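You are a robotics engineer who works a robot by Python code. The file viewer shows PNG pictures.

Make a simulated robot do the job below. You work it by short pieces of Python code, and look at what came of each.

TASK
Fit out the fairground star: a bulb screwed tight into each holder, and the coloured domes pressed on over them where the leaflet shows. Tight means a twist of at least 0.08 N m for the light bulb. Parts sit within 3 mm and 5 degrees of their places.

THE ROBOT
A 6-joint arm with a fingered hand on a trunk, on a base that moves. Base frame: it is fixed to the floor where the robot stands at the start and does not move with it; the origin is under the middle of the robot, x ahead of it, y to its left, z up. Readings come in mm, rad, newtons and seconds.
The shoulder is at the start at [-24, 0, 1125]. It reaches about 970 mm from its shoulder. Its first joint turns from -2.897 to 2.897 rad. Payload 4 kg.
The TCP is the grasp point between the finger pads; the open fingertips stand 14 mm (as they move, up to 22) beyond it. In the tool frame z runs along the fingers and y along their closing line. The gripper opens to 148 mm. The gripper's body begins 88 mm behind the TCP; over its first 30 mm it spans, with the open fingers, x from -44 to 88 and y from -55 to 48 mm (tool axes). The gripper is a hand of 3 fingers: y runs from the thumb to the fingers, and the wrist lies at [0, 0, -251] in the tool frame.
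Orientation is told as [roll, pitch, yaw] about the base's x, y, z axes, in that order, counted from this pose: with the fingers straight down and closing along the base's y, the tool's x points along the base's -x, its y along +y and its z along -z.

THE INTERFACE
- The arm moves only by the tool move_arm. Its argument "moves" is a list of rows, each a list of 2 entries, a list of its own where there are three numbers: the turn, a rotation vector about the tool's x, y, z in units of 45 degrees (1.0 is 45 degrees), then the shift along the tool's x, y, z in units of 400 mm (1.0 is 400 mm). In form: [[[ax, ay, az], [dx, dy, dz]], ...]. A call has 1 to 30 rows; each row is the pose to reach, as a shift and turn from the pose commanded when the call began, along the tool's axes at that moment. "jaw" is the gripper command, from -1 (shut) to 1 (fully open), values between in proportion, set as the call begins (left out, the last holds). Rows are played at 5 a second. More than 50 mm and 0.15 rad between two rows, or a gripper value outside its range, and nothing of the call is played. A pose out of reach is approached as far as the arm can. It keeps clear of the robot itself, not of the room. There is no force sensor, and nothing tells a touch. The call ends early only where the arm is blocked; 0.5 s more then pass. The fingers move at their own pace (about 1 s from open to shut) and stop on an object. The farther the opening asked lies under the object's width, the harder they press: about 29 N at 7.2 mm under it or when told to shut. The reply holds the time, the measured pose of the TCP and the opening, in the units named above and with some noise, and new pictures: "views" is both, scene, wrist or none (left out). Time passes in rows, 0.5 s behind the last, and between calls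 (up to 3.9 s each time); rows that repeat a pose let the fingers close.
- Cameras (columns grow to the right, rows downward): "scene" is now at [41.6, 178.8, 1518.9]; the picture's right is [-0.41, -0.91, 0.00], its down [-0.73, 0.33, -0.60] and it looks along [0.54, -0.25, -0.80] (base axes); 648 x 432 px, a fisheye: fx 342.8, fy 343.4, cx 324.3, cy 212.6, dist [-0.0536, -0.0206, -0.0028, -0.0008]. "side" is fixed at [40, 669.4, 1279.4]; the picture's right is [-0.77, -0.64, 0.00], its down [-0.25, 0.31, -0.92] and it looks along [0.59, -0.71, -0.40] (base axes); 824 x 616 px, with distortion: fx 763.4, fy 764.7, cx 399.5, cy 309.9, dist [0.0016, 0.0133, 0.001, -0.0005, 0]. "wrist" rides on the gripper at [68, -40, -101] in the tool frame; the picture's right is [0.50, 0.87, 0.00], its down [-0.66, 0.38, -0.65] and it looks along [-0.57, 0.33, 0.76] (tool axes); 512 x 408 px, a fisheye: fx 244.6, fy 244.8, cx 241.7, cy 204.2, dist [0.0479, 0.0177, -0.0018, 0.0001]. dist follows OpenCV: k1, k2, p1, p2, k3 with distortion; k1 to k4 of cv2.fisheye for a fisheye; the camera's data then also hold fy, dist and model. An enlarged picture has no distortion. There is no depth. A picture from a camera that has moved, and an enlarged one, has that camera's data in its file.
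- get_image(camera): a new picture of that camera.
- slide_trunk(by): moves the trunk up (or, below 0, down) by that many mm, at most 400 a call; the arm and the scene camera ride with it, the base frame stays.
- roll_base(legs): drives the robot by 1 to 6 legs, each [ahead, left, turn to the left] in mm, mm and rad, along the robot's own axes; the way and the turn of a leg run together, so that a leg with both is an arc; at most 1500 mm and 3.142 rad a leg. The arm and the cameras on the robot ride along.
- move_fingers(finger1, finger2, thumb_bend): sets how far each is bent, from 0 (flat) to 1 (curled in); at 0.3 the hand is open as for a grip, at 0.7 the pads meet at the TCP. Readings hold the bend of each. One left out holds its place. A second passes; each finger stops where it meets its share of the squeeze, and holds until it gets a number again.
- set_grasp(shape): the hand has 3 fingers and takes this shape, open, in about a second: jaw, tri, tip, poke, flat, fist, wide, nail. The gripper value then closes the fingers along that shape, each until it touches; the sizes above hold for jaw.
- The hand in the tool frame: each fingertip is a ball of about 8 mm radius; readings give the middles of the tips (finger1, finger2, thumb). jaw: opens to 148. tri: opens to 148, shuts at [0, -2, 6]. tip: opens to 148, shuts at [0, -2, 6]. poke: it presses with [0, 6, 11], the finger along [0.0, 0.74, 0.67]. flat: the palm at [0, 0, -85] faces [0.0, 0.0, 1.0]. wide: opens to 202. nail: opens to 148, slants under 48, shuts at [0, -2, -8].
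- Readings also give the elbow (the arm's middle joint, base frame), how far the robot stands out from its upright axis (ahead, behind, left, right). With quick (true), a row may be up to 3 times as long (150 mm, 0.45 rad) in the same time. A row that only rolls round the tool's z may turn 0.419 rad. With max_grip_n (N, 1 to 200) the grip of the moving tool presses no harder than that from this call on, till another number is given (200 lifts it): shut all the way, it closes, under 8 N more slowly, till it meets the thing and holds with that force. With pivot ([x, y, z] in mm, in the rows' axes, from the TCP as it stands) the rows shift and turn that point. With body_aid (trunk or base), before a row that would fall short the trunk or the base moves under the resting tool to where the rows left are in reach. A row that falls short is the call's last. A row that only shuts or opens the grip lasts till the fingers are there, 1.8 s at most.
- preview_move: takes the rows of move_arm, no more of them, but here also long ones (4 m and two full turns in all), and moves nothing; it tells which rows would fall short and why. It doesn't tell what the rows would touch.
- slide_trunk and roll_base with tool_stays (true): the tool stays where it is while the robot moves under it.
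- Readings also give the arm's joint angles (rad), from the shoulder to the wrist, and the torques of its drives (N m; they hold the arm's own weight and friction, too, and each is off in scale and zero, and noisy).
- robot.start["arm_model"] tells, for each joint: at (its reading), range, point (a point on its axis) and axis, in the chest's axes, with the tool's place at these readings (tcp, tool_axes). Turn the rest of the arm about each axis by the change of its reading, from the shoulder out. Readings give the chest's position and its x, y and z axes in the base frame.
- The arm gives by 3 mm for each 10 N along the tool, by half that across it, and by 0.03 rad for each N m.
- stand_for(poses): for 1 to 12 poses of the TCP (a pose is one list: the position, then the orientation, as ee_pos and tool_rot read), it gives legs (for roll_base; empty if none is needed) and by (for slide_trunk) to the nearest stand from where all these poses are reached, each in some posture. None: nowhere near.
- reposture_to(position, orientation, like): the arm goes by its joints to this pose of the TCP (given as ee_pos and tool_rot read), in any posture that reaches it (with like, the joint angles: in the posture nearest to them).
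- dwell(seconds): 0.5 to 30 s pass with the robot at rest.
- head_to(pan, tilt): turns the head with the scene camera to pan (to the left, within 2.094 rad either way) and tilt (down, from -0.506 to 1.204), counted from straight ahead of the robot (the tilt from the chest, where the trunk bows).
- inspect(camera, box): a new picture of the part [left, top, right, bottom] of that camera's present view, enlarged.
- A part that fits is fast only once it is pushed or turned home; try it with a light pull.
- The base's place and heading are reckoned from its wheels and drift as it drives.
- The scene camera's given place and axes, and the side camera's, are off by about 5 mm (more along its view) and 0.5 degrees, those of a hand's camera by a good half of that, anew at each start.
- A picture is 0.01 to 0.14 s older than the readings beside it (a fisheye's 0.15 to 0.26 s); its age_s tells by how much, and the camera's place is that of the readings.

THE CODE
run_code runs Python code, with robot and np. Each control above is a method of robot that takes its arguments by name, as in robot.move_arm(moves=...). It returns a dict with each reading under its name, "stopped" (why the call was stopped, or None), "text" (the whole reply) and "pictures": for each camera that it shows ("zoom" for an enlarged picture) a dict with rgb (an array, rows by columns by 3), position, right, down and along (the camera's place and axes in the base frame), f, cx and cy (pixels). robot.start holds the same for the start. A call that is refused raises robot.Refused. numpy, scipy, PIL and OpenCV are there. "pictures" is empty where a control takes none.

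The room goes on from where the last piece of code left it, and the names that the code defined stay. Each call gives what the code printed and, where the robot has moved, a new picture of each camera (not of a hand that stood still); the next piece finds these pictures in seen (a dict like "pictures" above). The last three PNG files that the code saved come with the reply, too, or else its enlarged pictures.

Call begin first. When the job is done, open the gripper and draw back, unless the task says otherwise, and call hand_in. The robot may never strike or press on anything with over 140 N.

Request:
begin()

```text
The code runs in /workdir/runs/start0.
clock: 0.0
ee_pos: [345.0, 1.1, 1128.4]
tool_rot: [0.001, 0.001, 0.0]
opening: 147.8
shape: jaw
bend: [0.3, 0.3, 0.3]
fingertips: [[71.4, 40.6, 6.8], [-70.3, 40.3, 6.0], [0.1, -82.2, 6.6]]
joint angles: [-0.003, -0.119, 0.0, 2.016, 0.0, 1.114, -1.567]
joint torques: [0.1, -11.93, -0.12, -7.65, 0.06, -0.05, 0.08]
elbow: [18.0, 1.3, 1500.5]
trunk travel left (down, up): [-275.0, 42.0]
robot x, y, heading: [3.5, 0.5, -0.002]
stands out: [428.0, 278.0, 355.0, 260.0]
chest position: [-54.2, -0.4, 1129.0]
chest axes: [[0.9912, 0.0, -0.1322], [0.0, 1.0, 0.0], [0.1322, 0.0, 0.9912]]
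head pan, tilt: [-0.422, 0.93]
at 0 s; pictures: scene, wrist, side
```

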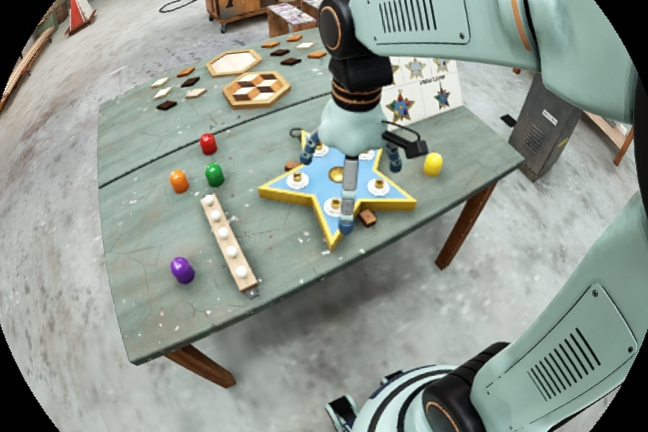

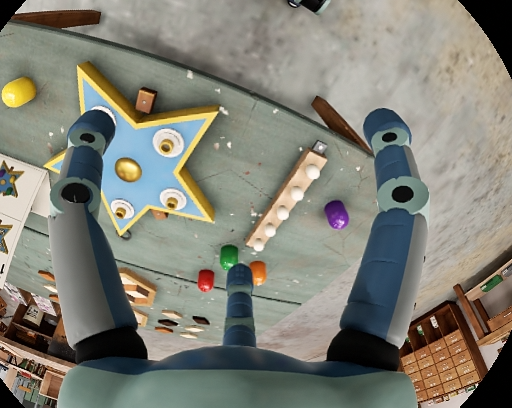

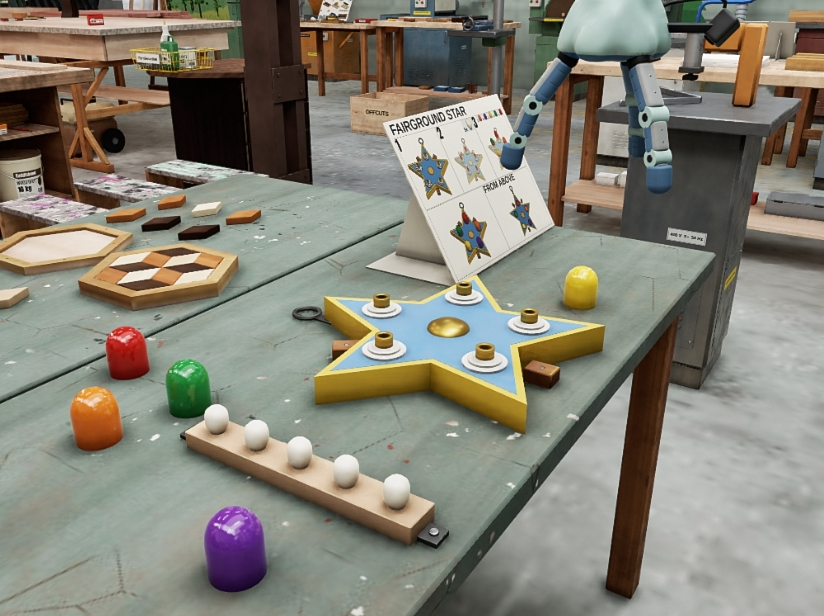

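```python
print(robot.start.keys())
print(robot.start['arm_model'])
for k,v in robot.start['pictures'].items():
    print(k,{a:b for a,b in v.items() if a!='rgb'})
r=robot.inspect(camera='side',box=[370,85,570,285])
print({a:b for a,b in r['pictures']['zoom'].items() if a!='rgb'})
r=robot.inspect(camera='side',box=[280,250,620,450])
r=robot.inspect(camera='side',box=[170,380,470,580])
```

```text
dict_keys(['stopped', 'text', 'clock', 'ee_pos', 'tool_rot', 'opening', 'shape', 'bend', 'fingertips', 'joint angles', 'joint torques', 'elbow', 'trunk travel left (down, up)', 'robot x, y, heading', 'stands out', 'chest position', 'chest axes', 'head pan, tilt', 'pictures', 'arm_model'])
{'at': [-0.00349, -0.11886, 0.0, 2.01498, -0.00052, 1.11265, -1.56713], 'range': [[-2.86234, 2.86234], [-1.46608, 2.05949], [0.0, 0.0], [0.03491, 2.56563], [-2.86234, 2.86234], [-2.00713, 2.00713], [-3.00197, 3.00197]], 'point': [[30.0, 0.0, -167.5], [30.0, 0.0, 0.0], [16.7, 0.0, 111.5], [23.4, 0.0, 376.3], [140.3, 0.4, 376.9], [363.0, 1.2, 301.8], [372.3, 1.1, 232.4]], 'axis': [[0.0, 0.0, -1.0], [-0.0035, 1.0, 0.0], [0.0, 0.0, 0.0], [-0.0035, 1.0, 0.0], [0.9475, 0.0033, -0.3197], [-0.0036, 1.0, -0.0006], [0.1323, -0.0001, -0.9912]], 'slides': [False, False, False, False, False, False, False], 'tcp': [396.2, 1.1, 53.3], 'tool_axes': [[-0.9912, -0.0001, -0.1323], [-0.0001, 1.0, -0.0001], [0.1323, -0.0001, -0.9912]]}
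scene {'position': array([  41.6,  178.8, 1518.9]), 'right': array([-0.4105, -0.9119,  0.    ]), 'down': array([-0.7313,  0.3292, -0.5973]), 'along': array([ 0.5446, -0.2452, -0.802 ]), 'f': 342.8, 'cx': 324.3, 'cy': 212.6, 'fy': 343.4, 'dist': array([-0.0536, -0.0206, -0.0028, -0.0008]), 'model': 'fisheye', 'age_s': 0.167}
wrist {'position': array([ 278.9,  -38.4, 1231.7]), 'right': array([-0.5016,  0.8651, -0.0009]), 'down': array([0.6541, 0.3799, 0.6541]), 'along': array([ 0.5662,  0.3274, -0.7565]), 'f': 244.6, 'cx': 241.7, 'cy': 204.2, 'fy': 244.8, 'dist': array([ 0.0479,  0.0177, -0.0018,  0.0001]), 'model': 'fisheye', 'age_s': 0.223}
side {'position': array([  40. ,  669.4, 1279.4]), 'right': array([-0.7699, -0.6381,  0.    ]), 'down': array([-0.2536,  0.306 , -0.9176]), 'along': array([ 0.5856, -0.7065, -0.3974]), 'f': 763.4, 'cx': 399.5, 'cy': 309.9, 'fy': 764.7, 'dist': array([ 0.0016,  0.0133,  0.001 , -0.0005,  0.    ]), 'model': 'radial', 'age_s': 0.039}
{'position': array([  40. ,  669.4, 1279.4]), 'right': array([-0.7699, -0.6381,  0.    ]), 'down': array([-0.2536,  0.306 , -0.9176]), 'along': array([ 0.5856, -0.7065, -0.3974]), 'f': 2342.7, 'cx': 195.3, 'cy': 689.4, 'age_s': 0.039}
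at 0 s; pictures: 002_zoom.png, 003_zoom.png, 004_zoom.png
```

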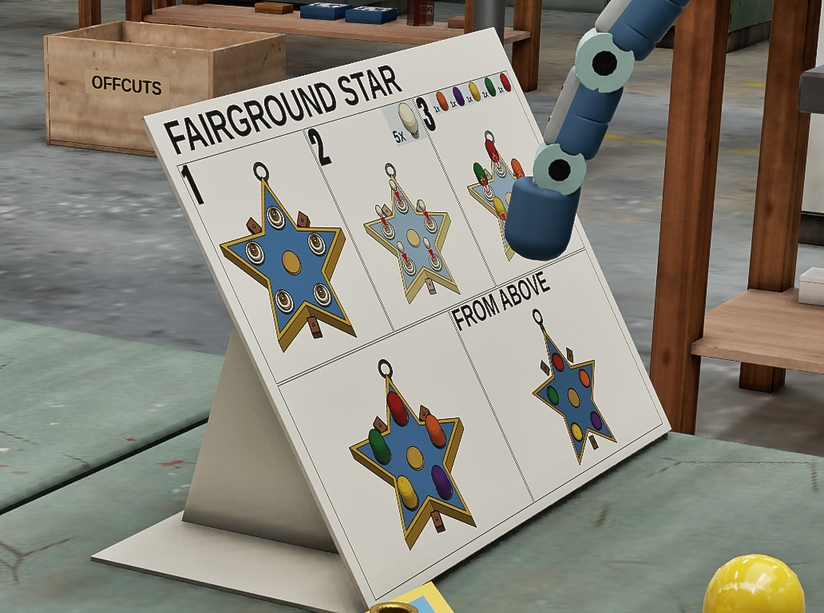

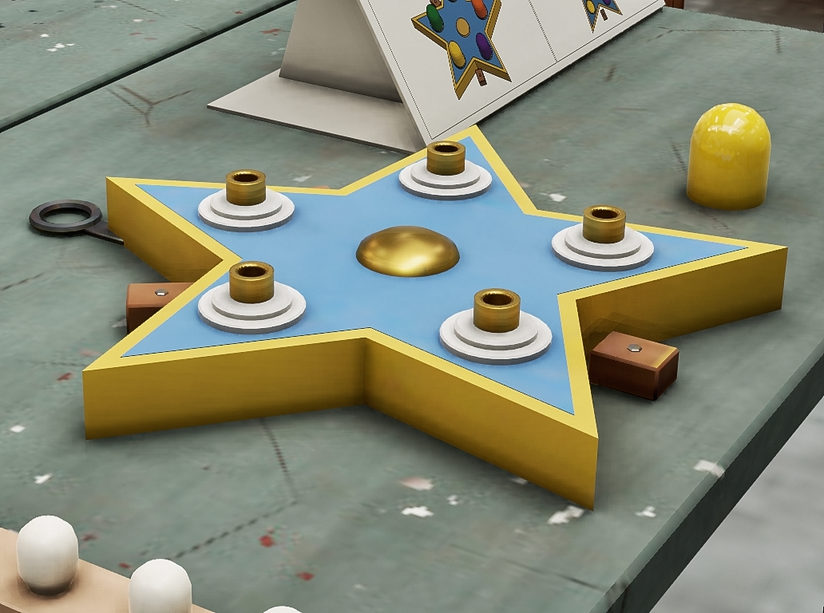

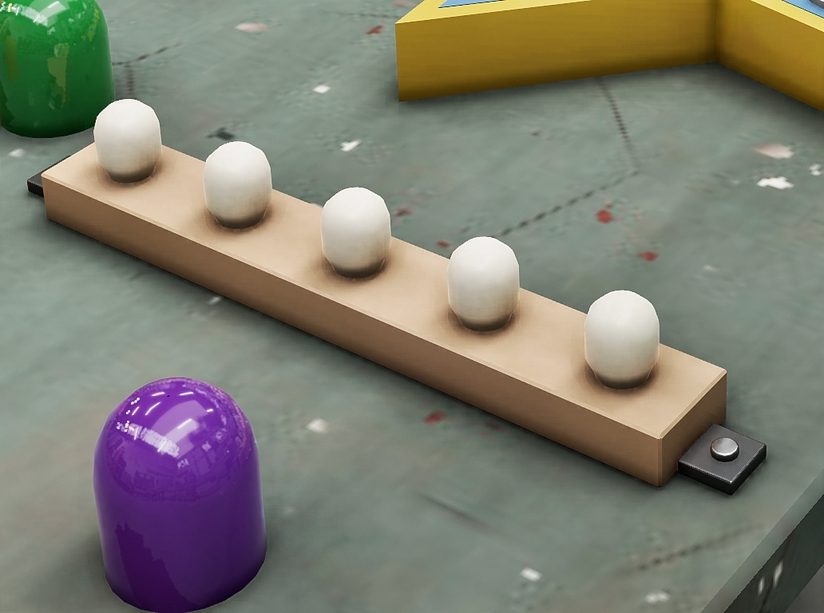

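```python
import cv2, time
from PIL import Image
from scipy.spatial.transform import Rotation as Rot
np.set_printoptions(precision=2, suppress=True, linewidth=160)
R0=np.diag([-1.,1,-1])
def Rtool(rpy): return Rot.from_euler('xyz',rpy).as_matrix()@R0
def rpy_of(R): return Rot.from_matrix(R@R0).as_euler('xyz')
def ray(p,uv):
    f=p['f']; fy=p.get('fy',f)
    K=np.array([[f,0,p['cx']],[0,fy,p['cy']],[0,0,1.]])
    pt=np.array([[uv]],float)
    m=p.get('model')
    if m=='fisheye':
        xd=np.array([(uv[0]-p['cx'])/f,(uv[1]-p['cy'])/fy]); td=np.linalg.norm(xd); k=p['dist']; t=td
        for i in range(30):
            t=td/(1+k[0]*t**2+k[1]*t**4+k[2]*t**6+k[3]*t**8)
        v=np.array([*(xd/max(td,1e-9)*np.sin(t)),np.cos(t)])
    elif m=='radial':
        x=cv2.undistortPoints(pt,K,np.array(p['dist']))[0,0]; v=np.array([x[0],x[1],1])
    else:
        v=np.array([(uv[0]-p['cx'])/f,(uv[1]-p['cy'])/fy,1])
    d=v[0]*p['right']+v[1]*p['down']+v[2]*p['along']
    return np.array(p['position'],float),d/np.linalg.norm(d)
def proj(p,X):
    X=np.array(X,float); v=X-p['position']; c=np.array([v@p['right'],v@p['down'],v@p['along']])
    f=p['f']; fy=p.get('fy',f); m=p.get('model')
    if m=='fisheye':
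        rr=np.hypot(c[0],c[1]); t=np.arctan2(rr,c[2]); k=p['dist']
        td=t*(1+k[0]*t**2+k[1]*t**4+k[2]*t**6+k[3]*t**8)
        x=c[:2]/max(rr,1e-9)*td
    elif m=='radial':
        x=c[:2]/c[2]; k=p['dist']; r2=x@x
        x=x*(1+k[0]*r2+k[1]*r2*r2+k[4]*r2**3)+np.array([2*k[2]*x[0]*x[1]+k[3]*(r2+2*x[0]**2),k[2]*(r2+2*x[1]**2)+2*k[3]*x[0]*x[1]])
    else: x=c[:2]/c[2]
    return np.array([x[0]*f+p['cx'],x[1]*fy+p['cy']])
def tri(rays):
    A=np.zeros((3,3));b=np.zeros(3)
    for o,d in rays:
        M=np.eye(3)-np.outer(d,d);A+=M;b+=M@o
    X=np.linalg.solve(A,b)
    return X,[float(np.linalg.norm(np.cross(X-o,d))) for o,d in rays]
def onz(p,uv,z):
    o,d=ray(p,uv); return o+d*(z-o[2])/d[2]
def zoom(cam,box):
    r=robot.inspect(camera=cam,box=[int(round(b)) for b in box]); return r['pictures']['zoom']
def save(p,name):
    Image.fromarray(p['rgb'] if isinstance(p,dict) else p).save(name)
S=robot.start['pictures']
pts={'h_red':((381,296),None),'h_green':((383,335),(297,176)),'h_yel':((485,346),(335,202)),'h_pur':((529,311),(379,182)),
'b1':((216,415),(210,199)),'b3':((299,449),(222,231)),'b5':((396,487),(242,272)),'purple':((235,545),(182,269)),'orange':((96,415),(179,181)),'green':((188,385),(214,174)),'red':((127,350),(208,143)),'yellow':((581,286),(433,164)),
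'tipg':((315,376),(259,190)),'tipy':((527,402),(331,243)),'tipp':((604,324),(417,200))}
for k,(a,b) in pts.items():
    if b: print(k,*tri([ray(S['side'],a),ray(S['scene'],b)]))
z1=zoom('side',[440,170,560,275])
z2=zoom('side',[400,90,520,200])
z3=zoom('side',[430,315,540,395])
```

```text
h_green [629.99  -7.71 855.74] [0.9096900450667702, 0.9096900450670409]
h_yel [507.22 -60.49 858.59] [1.3139170403711915, 1.313917040371246]
h_pur [ 523.2  -195.33  856.2 ] [0.45861370843932797, 0.45861370843945404]
b1 [674.26 230.5  830.9 ] [2.3555496513412044, 2.3555496513412812]
b3 [550.84 222.46 836.38] [5.341697505256404, 5.3416975052564215]
b5 [427.46 208.88 836.01] [1.3752842044507427, 1.3752842044509022]
purple [496.63 349.72 823.33] [3.2264814129250365, 3.2264814129252355]
orange [794.15 308.98 821.69] [2.7454155329031846, 2.7454155329031127]
green [769.49 200.23 822.97] [2.7445943058349087, 2.744594305834854]
red [918.59 191.51 821.18] [3.658165795221139, 3.658165795221181]
yellow [ 547.06 -404.82  822.71] [1.018609346464192, 1.018609346464166]
tipg [648.96  97.07 831.64] [0.35801573204963577, 0.35801573204977877]
tipy [414.74  -7.9  837.05] [2.629238762471192, 2.629238762471061]
tipp [ 444.77 -271.99  832.17] [0.23094276149890652, 0.23094276149886572]
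at 0 s; pictures: 005_zoom.png, 006_zoom.png, 007_zoom.png
```

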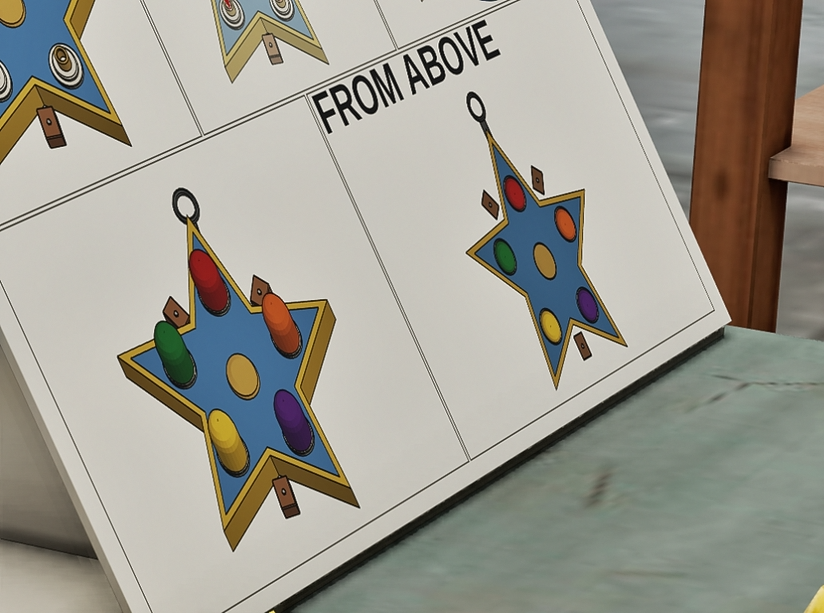

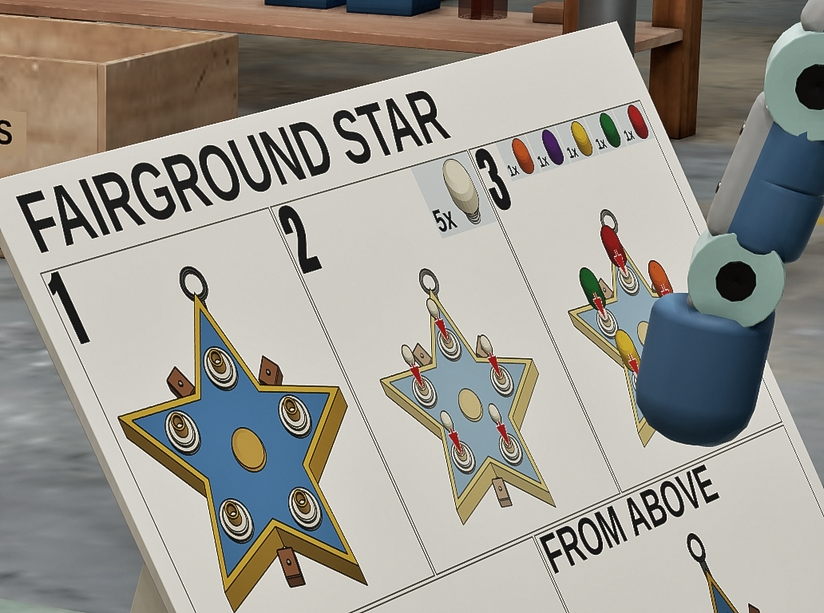

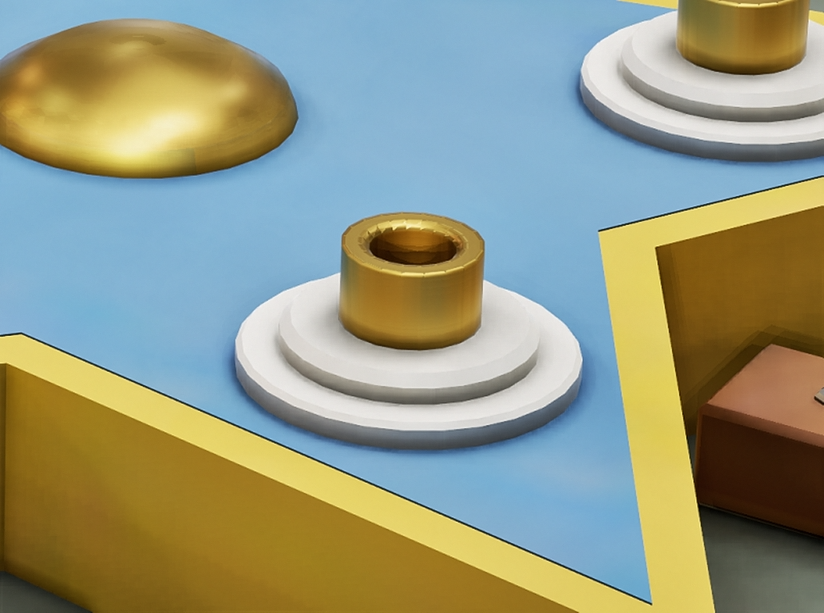

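```python
for n,uv in dict(red=(381,296),orange=(464,284)).items(): print(n,onz(S['side'],uv,857))
for n,uv in dict(lf_bl=(457,283),lf_br=(554,226),lf_base=(366,266),edge1=(715,254),edge2=(420,598)).items(): print(n,onz(S['side'],uv,795))
H={'red':[725,-110,870],'green':[630,-8,870],'yellow':[507,-60,870],'purple':[523,-195,870],'orange':[655,-225,870]}
B=[[674,230,830],[427,209,830]]
D={'purple':[497,350,825],'orange':[794,309,825],'green':[770,200,825],'red':[918,191,825],'yellow':[547,-405,825]}
def sf(ps):
    try:
        r=robot.stand_for(poses=[[*p,0,0,0] for p in ps]); return r['text'] if isinstance(r,dict) else r
    except Exception as e: return repr(e)
print(sf(list(H.values())+B))
print(sf(list(H.values())+B+list(D.values())))
for k,v in D.items(): print(k,sf([v]))
for k,v in H.items(): print(k,sf([v]))
```

```text
red [ 715.52 -103.46  857.  ]
orange [ 650.15 -219.42  857.  ]
lf_bl [ 751.82 -345.99  795.  ]
lf_br [ 787.17 -750.1   795.  ]
lf_base [ 930.84 -308.73  795.  ]
edge1 [ 459.55 -786.95  795.  ]
edge2 [346.28 272.41 795.  ]
legs: [[225.0, 0.0, 0.0]]
by: 0.0
legs: None
by: None
purple legs: [[75.0, 0.0, 0.0]]
by: 0.0
orange legs: [[300.0, 75.0, 0.0]]
by: -100.0
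green legs: [[225.0, 150.0, 0.0]]
by: 0.0
red legs: [[375.0, 150.0, 0.0]]
by: -200.0
yellow legs: [[75.0, -150.0, 0.0]]
by: 0.0
red legs: [[225.0, 0.0, 0.0]]
by: 0.0
green legs: [[75.0, 0.0, 0.0]]
by: 0.0
yellow legs: []
by: 0.0
purple legs: []
by: 0.0
orange legs: [[150.0, 0.0, 0.0]]
by: 0.0
at 0 s; pictures: scene, wrist, side
```

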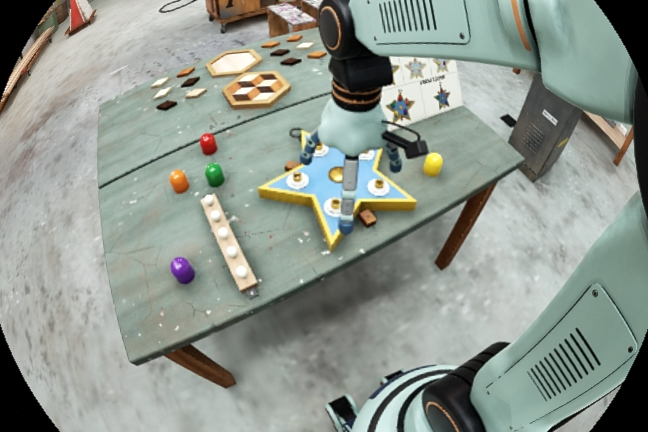

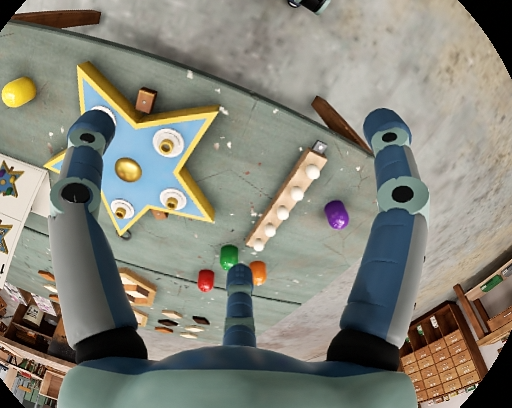

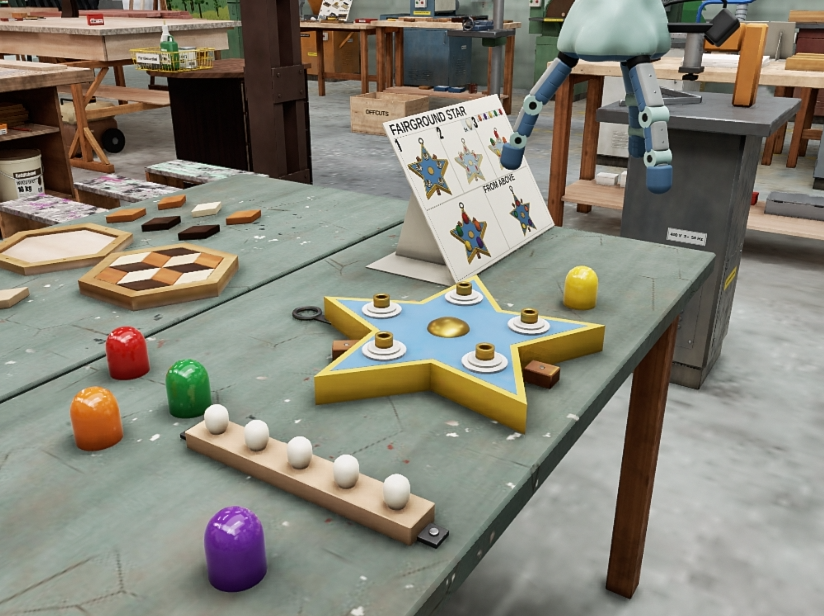

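```python
r=robot.head_to(pan=0.0,tilt=1.204); p1=r['pictures']['scene']; save(p1,'a.png'); print(r['text'])
r=robot.head_to(pan=-1.0,tilt=1.204); p2=r['pictures']['scene']; save(p2,'b.png')
r=robot.head_to(pan=1.2,tilt=1.204); p3=r['pictures']['scene']; save(p3,'c.png')
```

```text
clock: 1.3
ee_pos: [345.0, 1.1, 1128.4]
tool_rot: [0.001, 0.001, 0.0]
opening: 147.8
shape: jaw
bend: [0.3, 0.3, 0.3]
fingertips: [[71.4, 40.6, 6.8], [-70.3, 40.3, 6.0], [0.1, -82.2, 6.6]]
joint angles: [-0.003, -0.119, 0.0, 2.016, 0.0, 1.114, -1.567]
joint torques: [0.13, -11.76, -0.26, -7.61, 0.04, -0.05, 0.08]
elbow: [18.0, 1.3, 1500.5]
trunk travel left (down, up): [-275.0, 42.0]
robot x, y, heading: [3.5, 0.5, -0.002]
stands out: [428.0, 278.0, 335.0, 260.0]
chest position: [-54.2, -0.4, 1129.0]
chest axes: [[0.9912, 0.0, -0.1322], [0.0, 1.0, 0.0], [0.1322, 0.0, 0.9912]]
head pan, tilt: [0.002, 1.201]
at 8 s; pictures: scene, wrist, side, a.png, b.png, c.png
```

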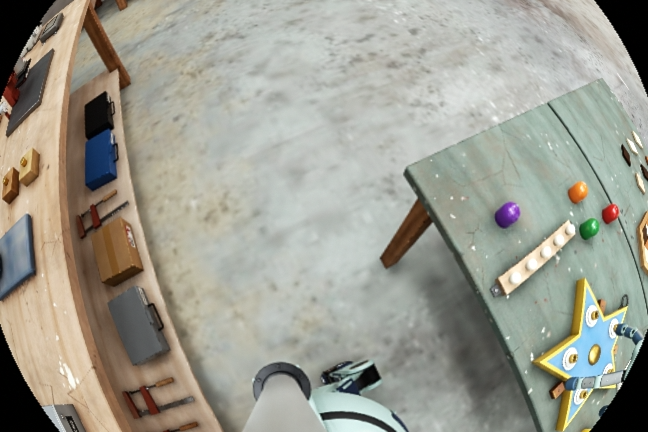

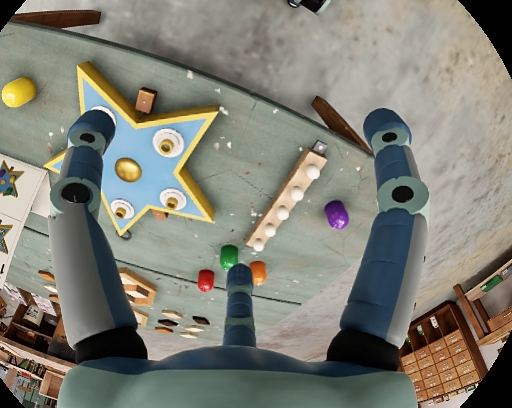

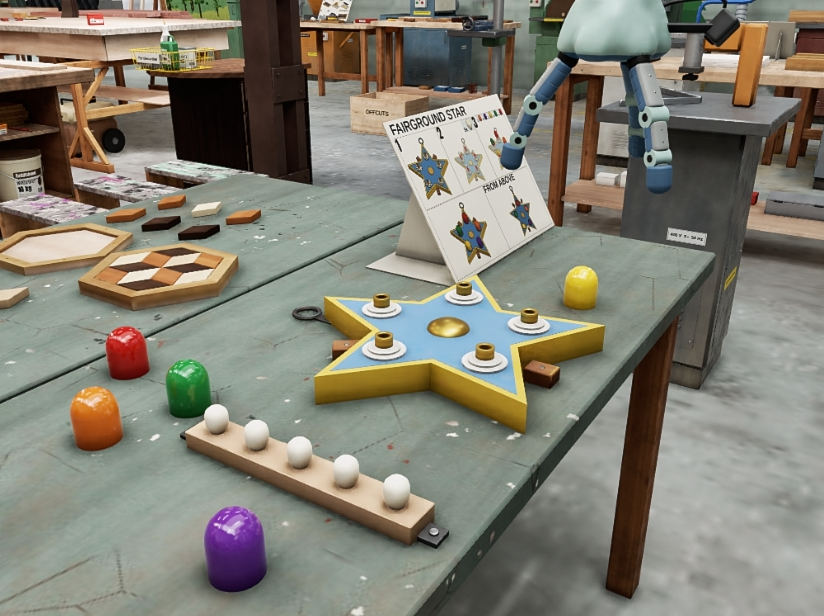

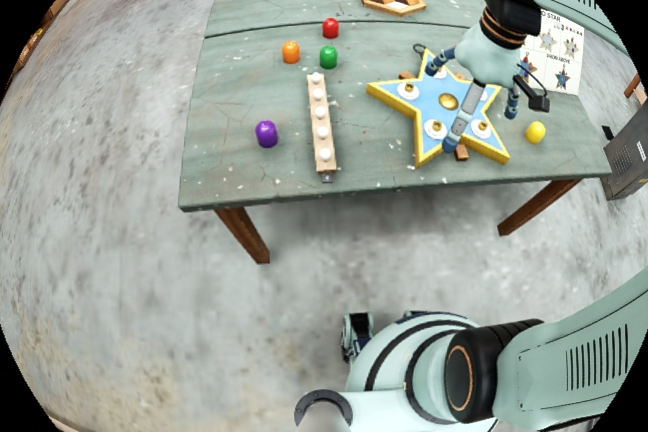

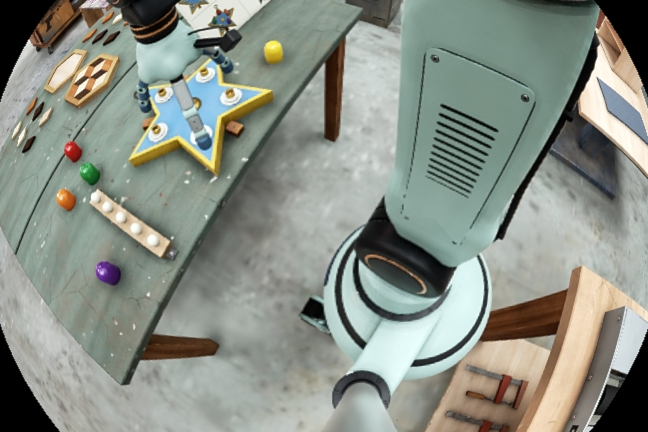

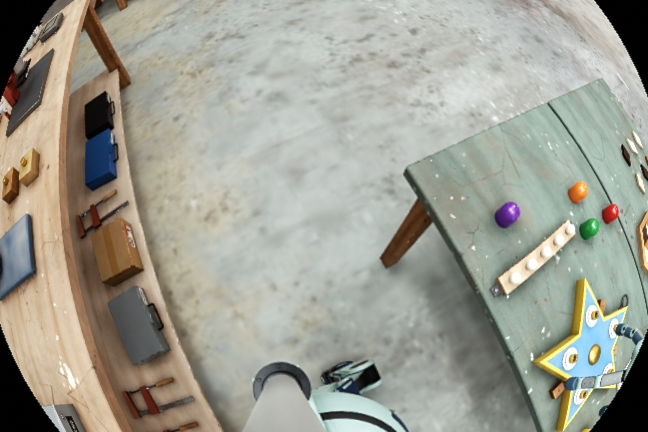

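```python
LOG=[]
last=r
CP=np.array([345.0,1.1,1128.4]); CY=0.0; CT=np.array([0.,0.])  # commanded pos, yaw (unwrapped), roll/pitch
def Rof(yaw,tilt=(0,0)): return Rot.from_rotvec([tilt[0],tilt[1],0]).as_matrix()@Rot.from_euler('z',yaw).as_matrix()@R0
def short(r):
    return f"t={r['clock']:.0f} pos={np.array(r['ee_pos'])} rot={np.round(r['tool_rot'],3).tolist()} open={r['opening']} j={np.round(r['joint angles'],2).tolist()} tq={np.round(r['joint torques'],2).tolist()} stop={r['stopped']}"
def rows_for(way):
    Rc=Rof(CY,CT); rows=[]
    for p,y,t in way:
        Rr=Rc.T@Rof(y,t)
        rv=Rot.from_matrix(Rr).as_rotvec()
        rows.append([(rv/(np.pi/4)).tolist(),(Rc.T@(p-CP)/400).tolist()])
    return rows
def go(p=None,yaw=None,tilt=None,step=40,astep=None,jaw=None,grip=None,views=None,hold=0,pr=True):
    global CP,CY,CT,last
    p=CP.copy() if p is None else np.array(p,float); yaw=CY if yaw is None else yaw; tilt=CT.copy() if tilt is None else np.array(tilt,float)
    d=np.linalg.norm(p-CP); a=abs(yaw-CY)+np.linalg.norm(tilt-CT)
    if astep is None: astep=0.4 if (d<1e-6 and np.linalg.norm(tilt-CT)<1e-9) else 0.14
    n=max(1,int(np.ceil(d/step)),int(np.ceil(a/astep)))
    way=[(CP+(p-CP)*i/n,CY+(yaw-CY)*i/n,CT+(tilt-CT)*i/n) for i in range(1,n+1)]
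    way+= [way[-1]]*hold
    while way:
        k=0
        while k<min(30,len(way)) and abs(way[k][1]-CY)<3.05: k+=1
        part,way=way[:k],way[k:]
        kw={}
        if jaw is not None: kw['jaw']=jaw
        if grip is not None: kw['max_grip_n']=grip
        if views and not way: kw['views']=views
        r=robot.move_arm(moves=rows_for(part),**kw); last=r
        CP,CY,CT=part[-1][0].copy(),part[-1][1],part[-1][2].copy()
        LOG.append((CP.copy(),CY,{k:v for k,v in r.items() if k!='pictures'}))
        if r['stopped']:
            print('STOPPED',r['text']); raise RuntimeError('stopped')
    if pr: print(short(r))
    return r
def sync(r=None):
    global CP,CY,CT
    r=r or last
    CP=np.array(r['ee_pos'],float); y=r['tool_rot'][2]; CY=y+2*np.pi*np.round((CY-y)/(2*np.pi))
r=go(yaw=-3.66,views='wrist')
r=robot.head_to(pan=-0.3,tilt=1.0)
```

```text
t=10 pos=[ 345.9    0.6 1129.6] rot=[0.005, -0.001, 2.621] open=147.8 j=[-0.0, -0.12, 0.0, 2.01, -0.0, 1.11, 2.1] tq=[-0.61, -12.42, -0.22, -7.17, 0.02, -0.21, 0.02] stop=None
at 12 s; pictures: scene, wrist, side
```

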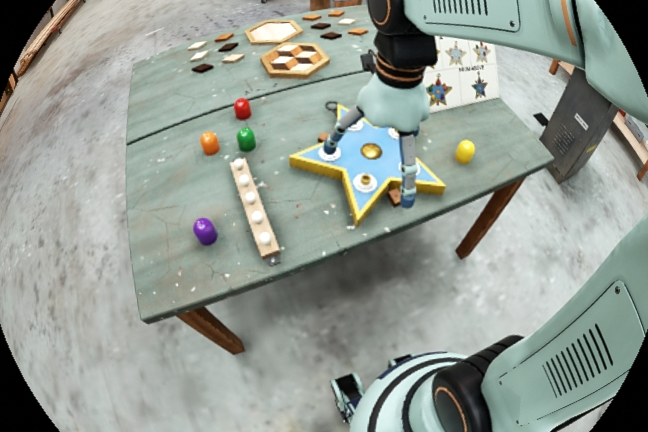

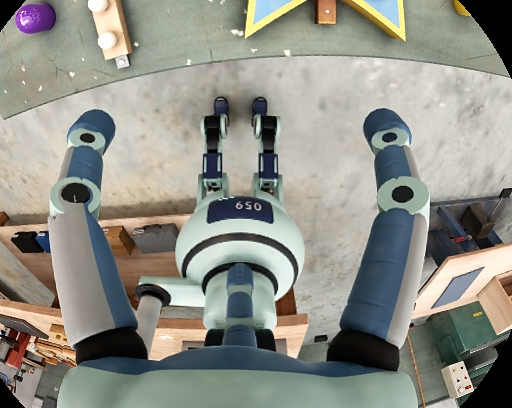

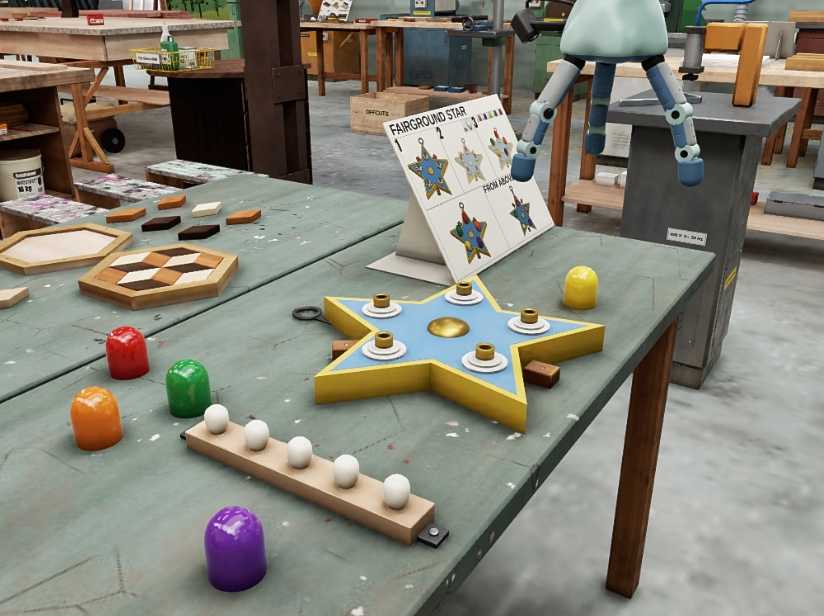

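```python
w=seen['wrist']
# fit sphere to silhouettes
from scipy.optimize import least_squares
rs=[ray(w,uv) for uv in [(177,250),(305,255),(241,196),(190,218),(292,220)]]+[ray(p1,uv) for uv in [(420,313),(370,340),(350,375),(470,318)]]+[ray(p2,uv) for uv in [(325,295),(340,355),(492,295),(460,360),(345,240)]]
f=lambda x:[np.linalg.norm(np.cross(x[:3]-o,d))-x[3] for o,d in rs]
s=least_squares(f,[-80,0,850,170]); print(s.x,s.fun)
for uv in [(220,98),(260,98)]: print(onz(w,uv,20))
for uv in [(241,59),(150,67),(350,58)]: print(onz(w,uv,795))
z=zoom('wrist',[150,80,340,300])
```

```text
[-92.08   3.11 851.85 166.68] [-6.25  2.11 -2.92 -1.85  2.8   0.26  1.53 -0.76 -1.5  -1.96 10.71 -2.8   0.69 -0.05]
[ 70.91 103.31  20.  ]
[ 72.3  -94.98  20.  ]
[367.26   1.56 795.  ]
[360.95 159.16 795.  ]
[ 383.64 -186.77  795.  ]
at 12 s; pictures: 029_zoom.png
```

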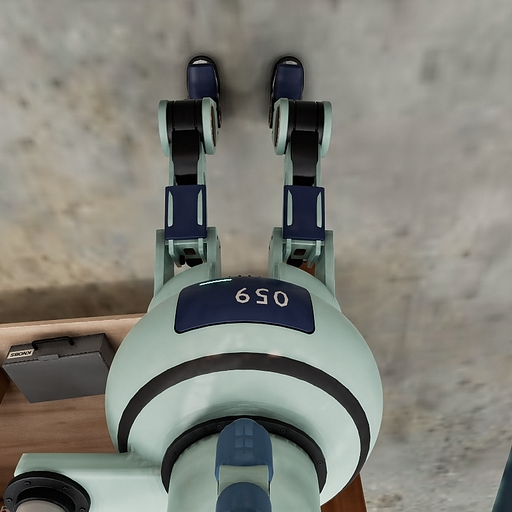

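```python
r=go(yaw=-1.57)
r=robot.roll_base(legs=[[220,0,0]]); last=r; print(r['text']); sync(r)
```

```text
t=14 pos=[ 346.1    1.  1129.3] rot=[0.003, -0.003, -1.57] open=147.8 j=[-0.0, -0.12, 0.0, 2.02, -0.0, 1.11, 0.0] tq=[-0.25, -11.99, -0.18, -7.32, 0.07, 0.01, 0.03] stop=None
clock: 16.0
ee_pos: [570.7, 0.3, 1129.8]
tool_rot: [0.0, -0.001, -1.574]
opening: 147.8
shape: jaw
bend: [0.3, 0.3, 0.3]
fingertips: [[71.4, 40.6, 6.8], [-70.3, 40.3, 6.0], [0.1, -82.2, 6.6]]
joint angles: [-0.007, -0.119, 0.0, 2.014, -0.003, 1.114, 0.007]
joint torques: [-0.13, -11.43, -0.1, -7.14, 0.1, -0.04, 0.04]
elbow: [241.9, 0.3, 1497.0]
trunk travel left (down, up): [-275.0, 42.0]
robot x, y, heading: [226.3, -2.4, -0.001]
stands out: [399.0, 277.0, 350.0, 260.0]
chest position: [170.2, 0.3, 1129.0]
chest axes: [[0.9912, -0.0024, -0.1327], [0.0024, 1.0, 0.0], [0.1327, -0.0003, 0.9912]]
head pan, tilt: [-0.302, 1.002]
at 16 s; pictures: scene, wrist, side
```

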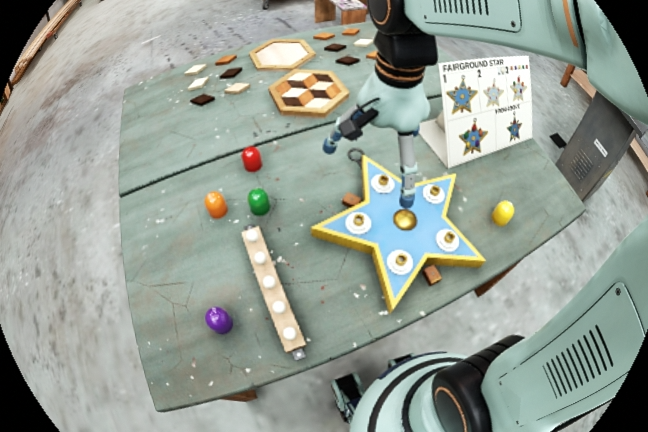

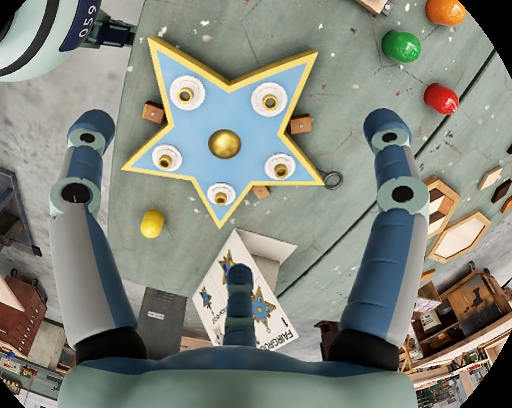

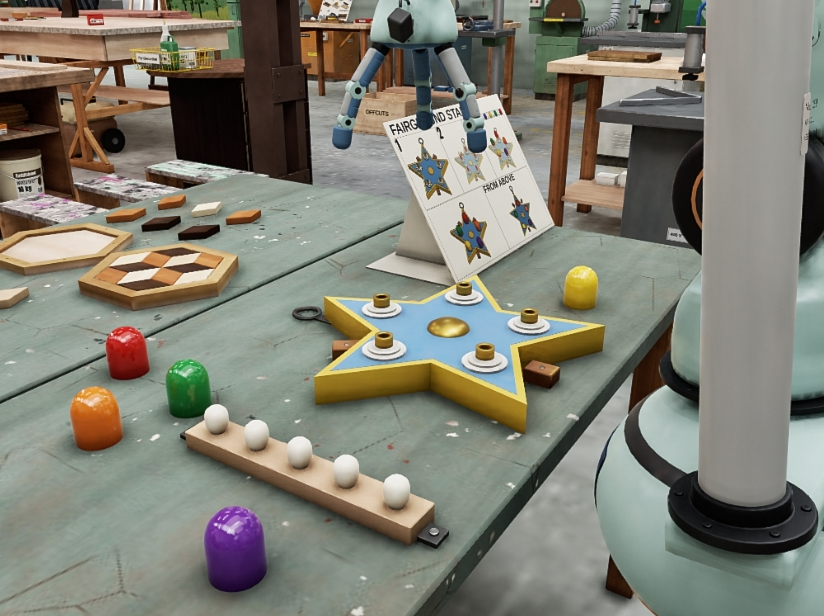

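```python
H={'red':np.array([715.5,-103.5,857]),'green':np.array([630.,-8,857]),'yellow':np.array([507.,-60,857]),'purple':np.array([523.,-195,857]),'orange':np.array([650.,-219,857])}
def zoom_at(cam,X,half_mm=45,p=None):
    if p is None: p=robot.get_image(camera=cam)['pictures'][cam]
    uv=proj(p,X); dist=np.linalg.norm(np.array(X)-p['position']); h=p['f']*half_mm/dist
    hh,ww=p['rgb'].shape[:2]
    box=[max(0,uv[0]-h),max(0,uv[1]-h),min(ww,uv[0]+h),min(hh,uv[1]+h)]
    return zoom(cam,box)
r=go([600,-110,960],yaw=-1.57,views='wrist')
w=r['pictures']['wrist']
zs=[zoom_at('wrist',H[k],p=w) for k in ['green','purple','orange']]
for z in zs: print({a:b for a,b in z.items() if a!='rgb'},z['rgb'].shape)
print({a:b for a,b in w.items() if a!='rgb'})
```

```text
t=18 pos=[ 598.3 -109.2  960.6] rot=[0.0, 0.0, -1.572] open=147.8 j=[0.28, 0.24, 0.0, 2.11, 0.06, 0.66, -0.32] tq=[0.02, -18.6, -0.03, -5.37, 0.01, -0.11, 0.07] stop=None
{'position': array([ 559.4,  -40.7, 1062.6]), 'right': array([ 0.87,  0.5 , -0.  ]), 'down': array([ 0.38, -0.66,  0.65]), 'along': array([ 0.33, -0.57, -0.76]), 'f': 747.5, 'cx': -146.6, 'cy': 887.8, 'age_s': 0.237} (512, 512, 3)
{'position': array([ 559.4,  -40.7, 1062.6]), 'right': array([ 0.87,  0.5 , -0.  ]), 'down': array([ 0.38, -0.66,  0.65]), 'along': array([ 0.33, -0.57, -0.76]), 'f': 1152.0, 'cx': 822.9, 'cy': 511.0, 'age_s': 0.237} (512, 512, 3)
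{'position': array([ 559.4,  -40.7, 1062.6]), 'right': array([ 0.87,  0.5 , -0.  ]), 'down': array([ 0.38, -0.66,  0.65]), 'along': array([ 0.33, -0.57, -0.76]), 'f': 1594.1, 'cx': 314.5, 'cy': 159.6, 'age_s': 0.237} (512, 512, 3)
{'position': array([ 559.4,  -40.7, 1062.6]), 'right': array([ 0.87,  0.5 , -0.  ]), 'down': array([ 0.38, -0.66,  0.65]), 'along': array([ 0.33, -0.57, -0.76]), 'f': 244.6, 'cx': 241.7, 'cy': 204.2, 'fy': 244.8, 'dist': array([ 0.05,  0.02, -0.  ,  0.  ]), 'model': 'fisheye', 'age_s': 0.237}
at 18 s; pictures: scene, wrist, side, 034_zoom.png, 035_zoom.png, 036_zoom.png
```

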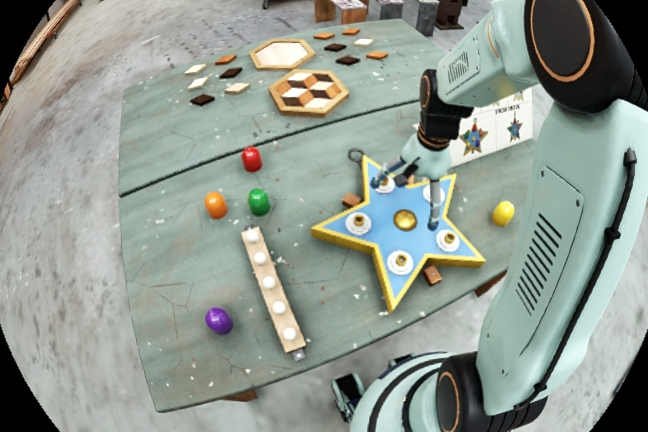

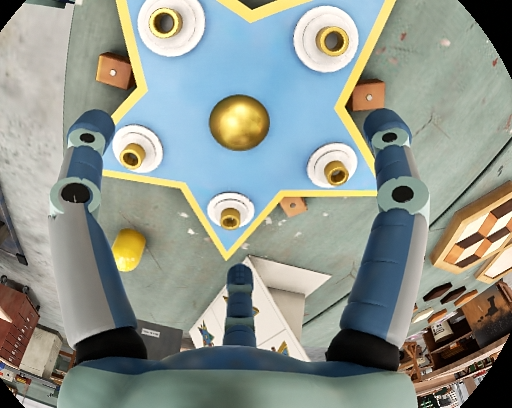

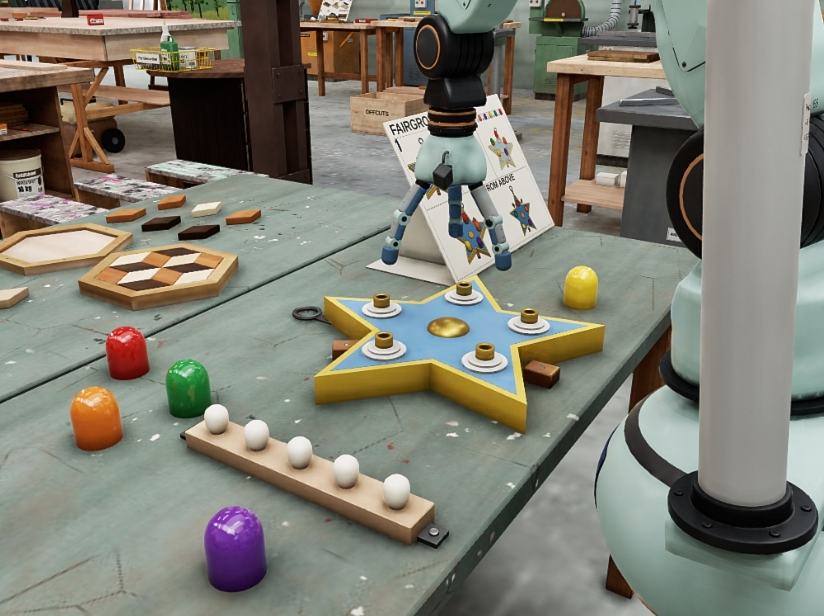

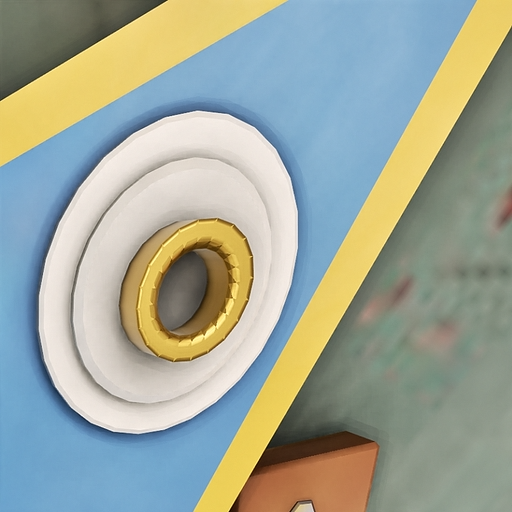

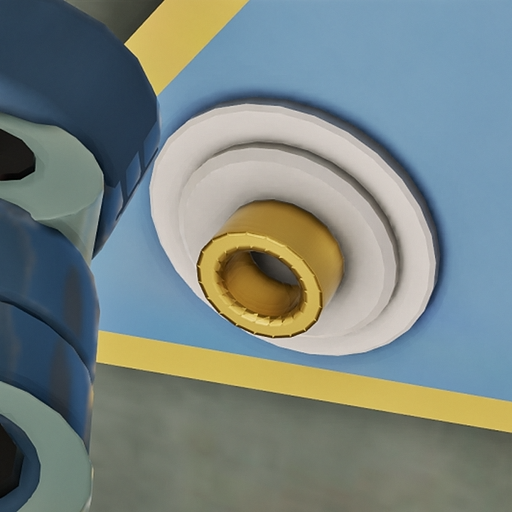

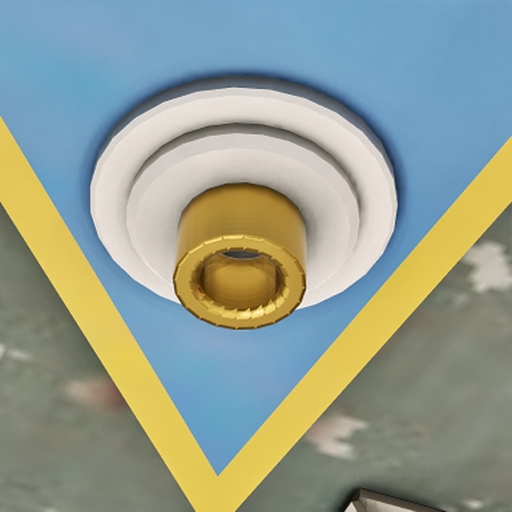

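```python
def brass_hull(z,X):
    im=z['rgb']; hsv=cv2.cvtColor(im,cv2.COLOR_RGB2HSV).astype(int)
    m=((hsv[...,0]>8)&(hsv[...,0]<35)&(hsv[...,1]>105)&(hsv[...,2]>40)).astype(np.uint8)
    m=cv2.morphologyEx(m,cv2.MORPH_CLOSE,np.ones((3,3),np.uint8))
    n,lab,st,cen=cv2.connectedComponentsWithStats(m)
    uv=proj(z,np.array(X)-[0,0,6])
    best=None
    for i in range(1,n):
        if st[i,4]<800: continue
        d=np.linalg.norm(cen[i]-uv)
        if best is None or d<best[0]: best=(d,i)
    if best is None: return None
    i=best[1]; x,y,w_,h_,a=st[i]
    if x==0 or y==0 or x+w_>=im.shape[1] or y+h_>=im.shape[0]: return None
    pts=np.argwhere(lab==i)[:,::-1].astype(np.int32)
    return cv2.convexHull(pts)[:,0].astype(float)
OBS=[]
def survey(keys,pts=H):
    r=robot.get_image(camera='wrist'); w=r['pictures']['wrist']
    for k in keys:
        uv=proj(w,pts[k])
        if not (125<uv[0]<355 and 35<uv[1]<250): continue
        z=zoom_at('wrist',pts[k]-[0,0,6],half_mm=30,p=w)
        OBS.append(dict(k=k,z=z,CP=CP.copy(),CY=CY,ee=np.array(r['ee_pos']),rot=np.array(r['tool_rot']),hull=brass_hull(z,pts[k])))
for y in [-1.57,-0.6,0.4,1.1,-2.5,-3.4,-4.2]:
    go([604,-117,950],yaw=y,hold=1); survey(H.keys())
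print([(o['k'],o['hull'] is not None) for o in OBS])
go(yaw=-1.57)
def sheet(ims,cols=4,sz=256):
    rows=int(np.ceil(len(ims)/cols)); out=np.zeros((rows*sz,cols*sz,3),np.uint8)
    for i,im in enumerate(ims):
        s=sz/max(im.shape[:2]); t=cv2.resize(im,(int(im.shape[1]*s),int(im.shape[0]*s)),interpolation=cv2.INTER_AREA)
        out[(i//cols)*sz:(i//cols)*sz+t.shape[0],(i%cols)*sz:(i%cols)*sz+t.shape[1]]=t
    return out
def drawn(o):
    im=o['z']['rgb'].copy()
    if o['hull'] is not None: cv2.polylines(im,[o['hull'].astype(np.int32)],True,(255,0,0),2)
    return im
save(sheet([drawn(o) for o in OBS],5),'a.png')
```

```text
t=18 pos=[ 602.7 -116.   950.8] rot=[0.0, -0.001, -1.574] open=147.8 j=[0.29, 0.27, 0.0, 2.1, 0.06, 0.64, -0.33] tq=[-0.1, -19.35, -0.13, -5.47, -0.01, -0.16, 0.1] stop=None
Traceback (most recent call last):
  File "code9", line 27, in <module>
    go([604,-117,950],yaw=y,hold=1); survey(H.keys())
                                     ~~~~~~^^^^^^^^^^
  File "code9", line 25, in survey
    OBS.append(dict(k=k,z=z,CP=CP.copy(),CY=CY,ee=np.array(r['ee_pos']),rot=np.array(r['tool_rot']),hull=brass_hull(z,pts[k])))
                                                           ~^^^^^^^^^^
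KeyError: 'ee_pos'
at 18 s; pictures: scene, wrist, side, 040_zoom.png
```

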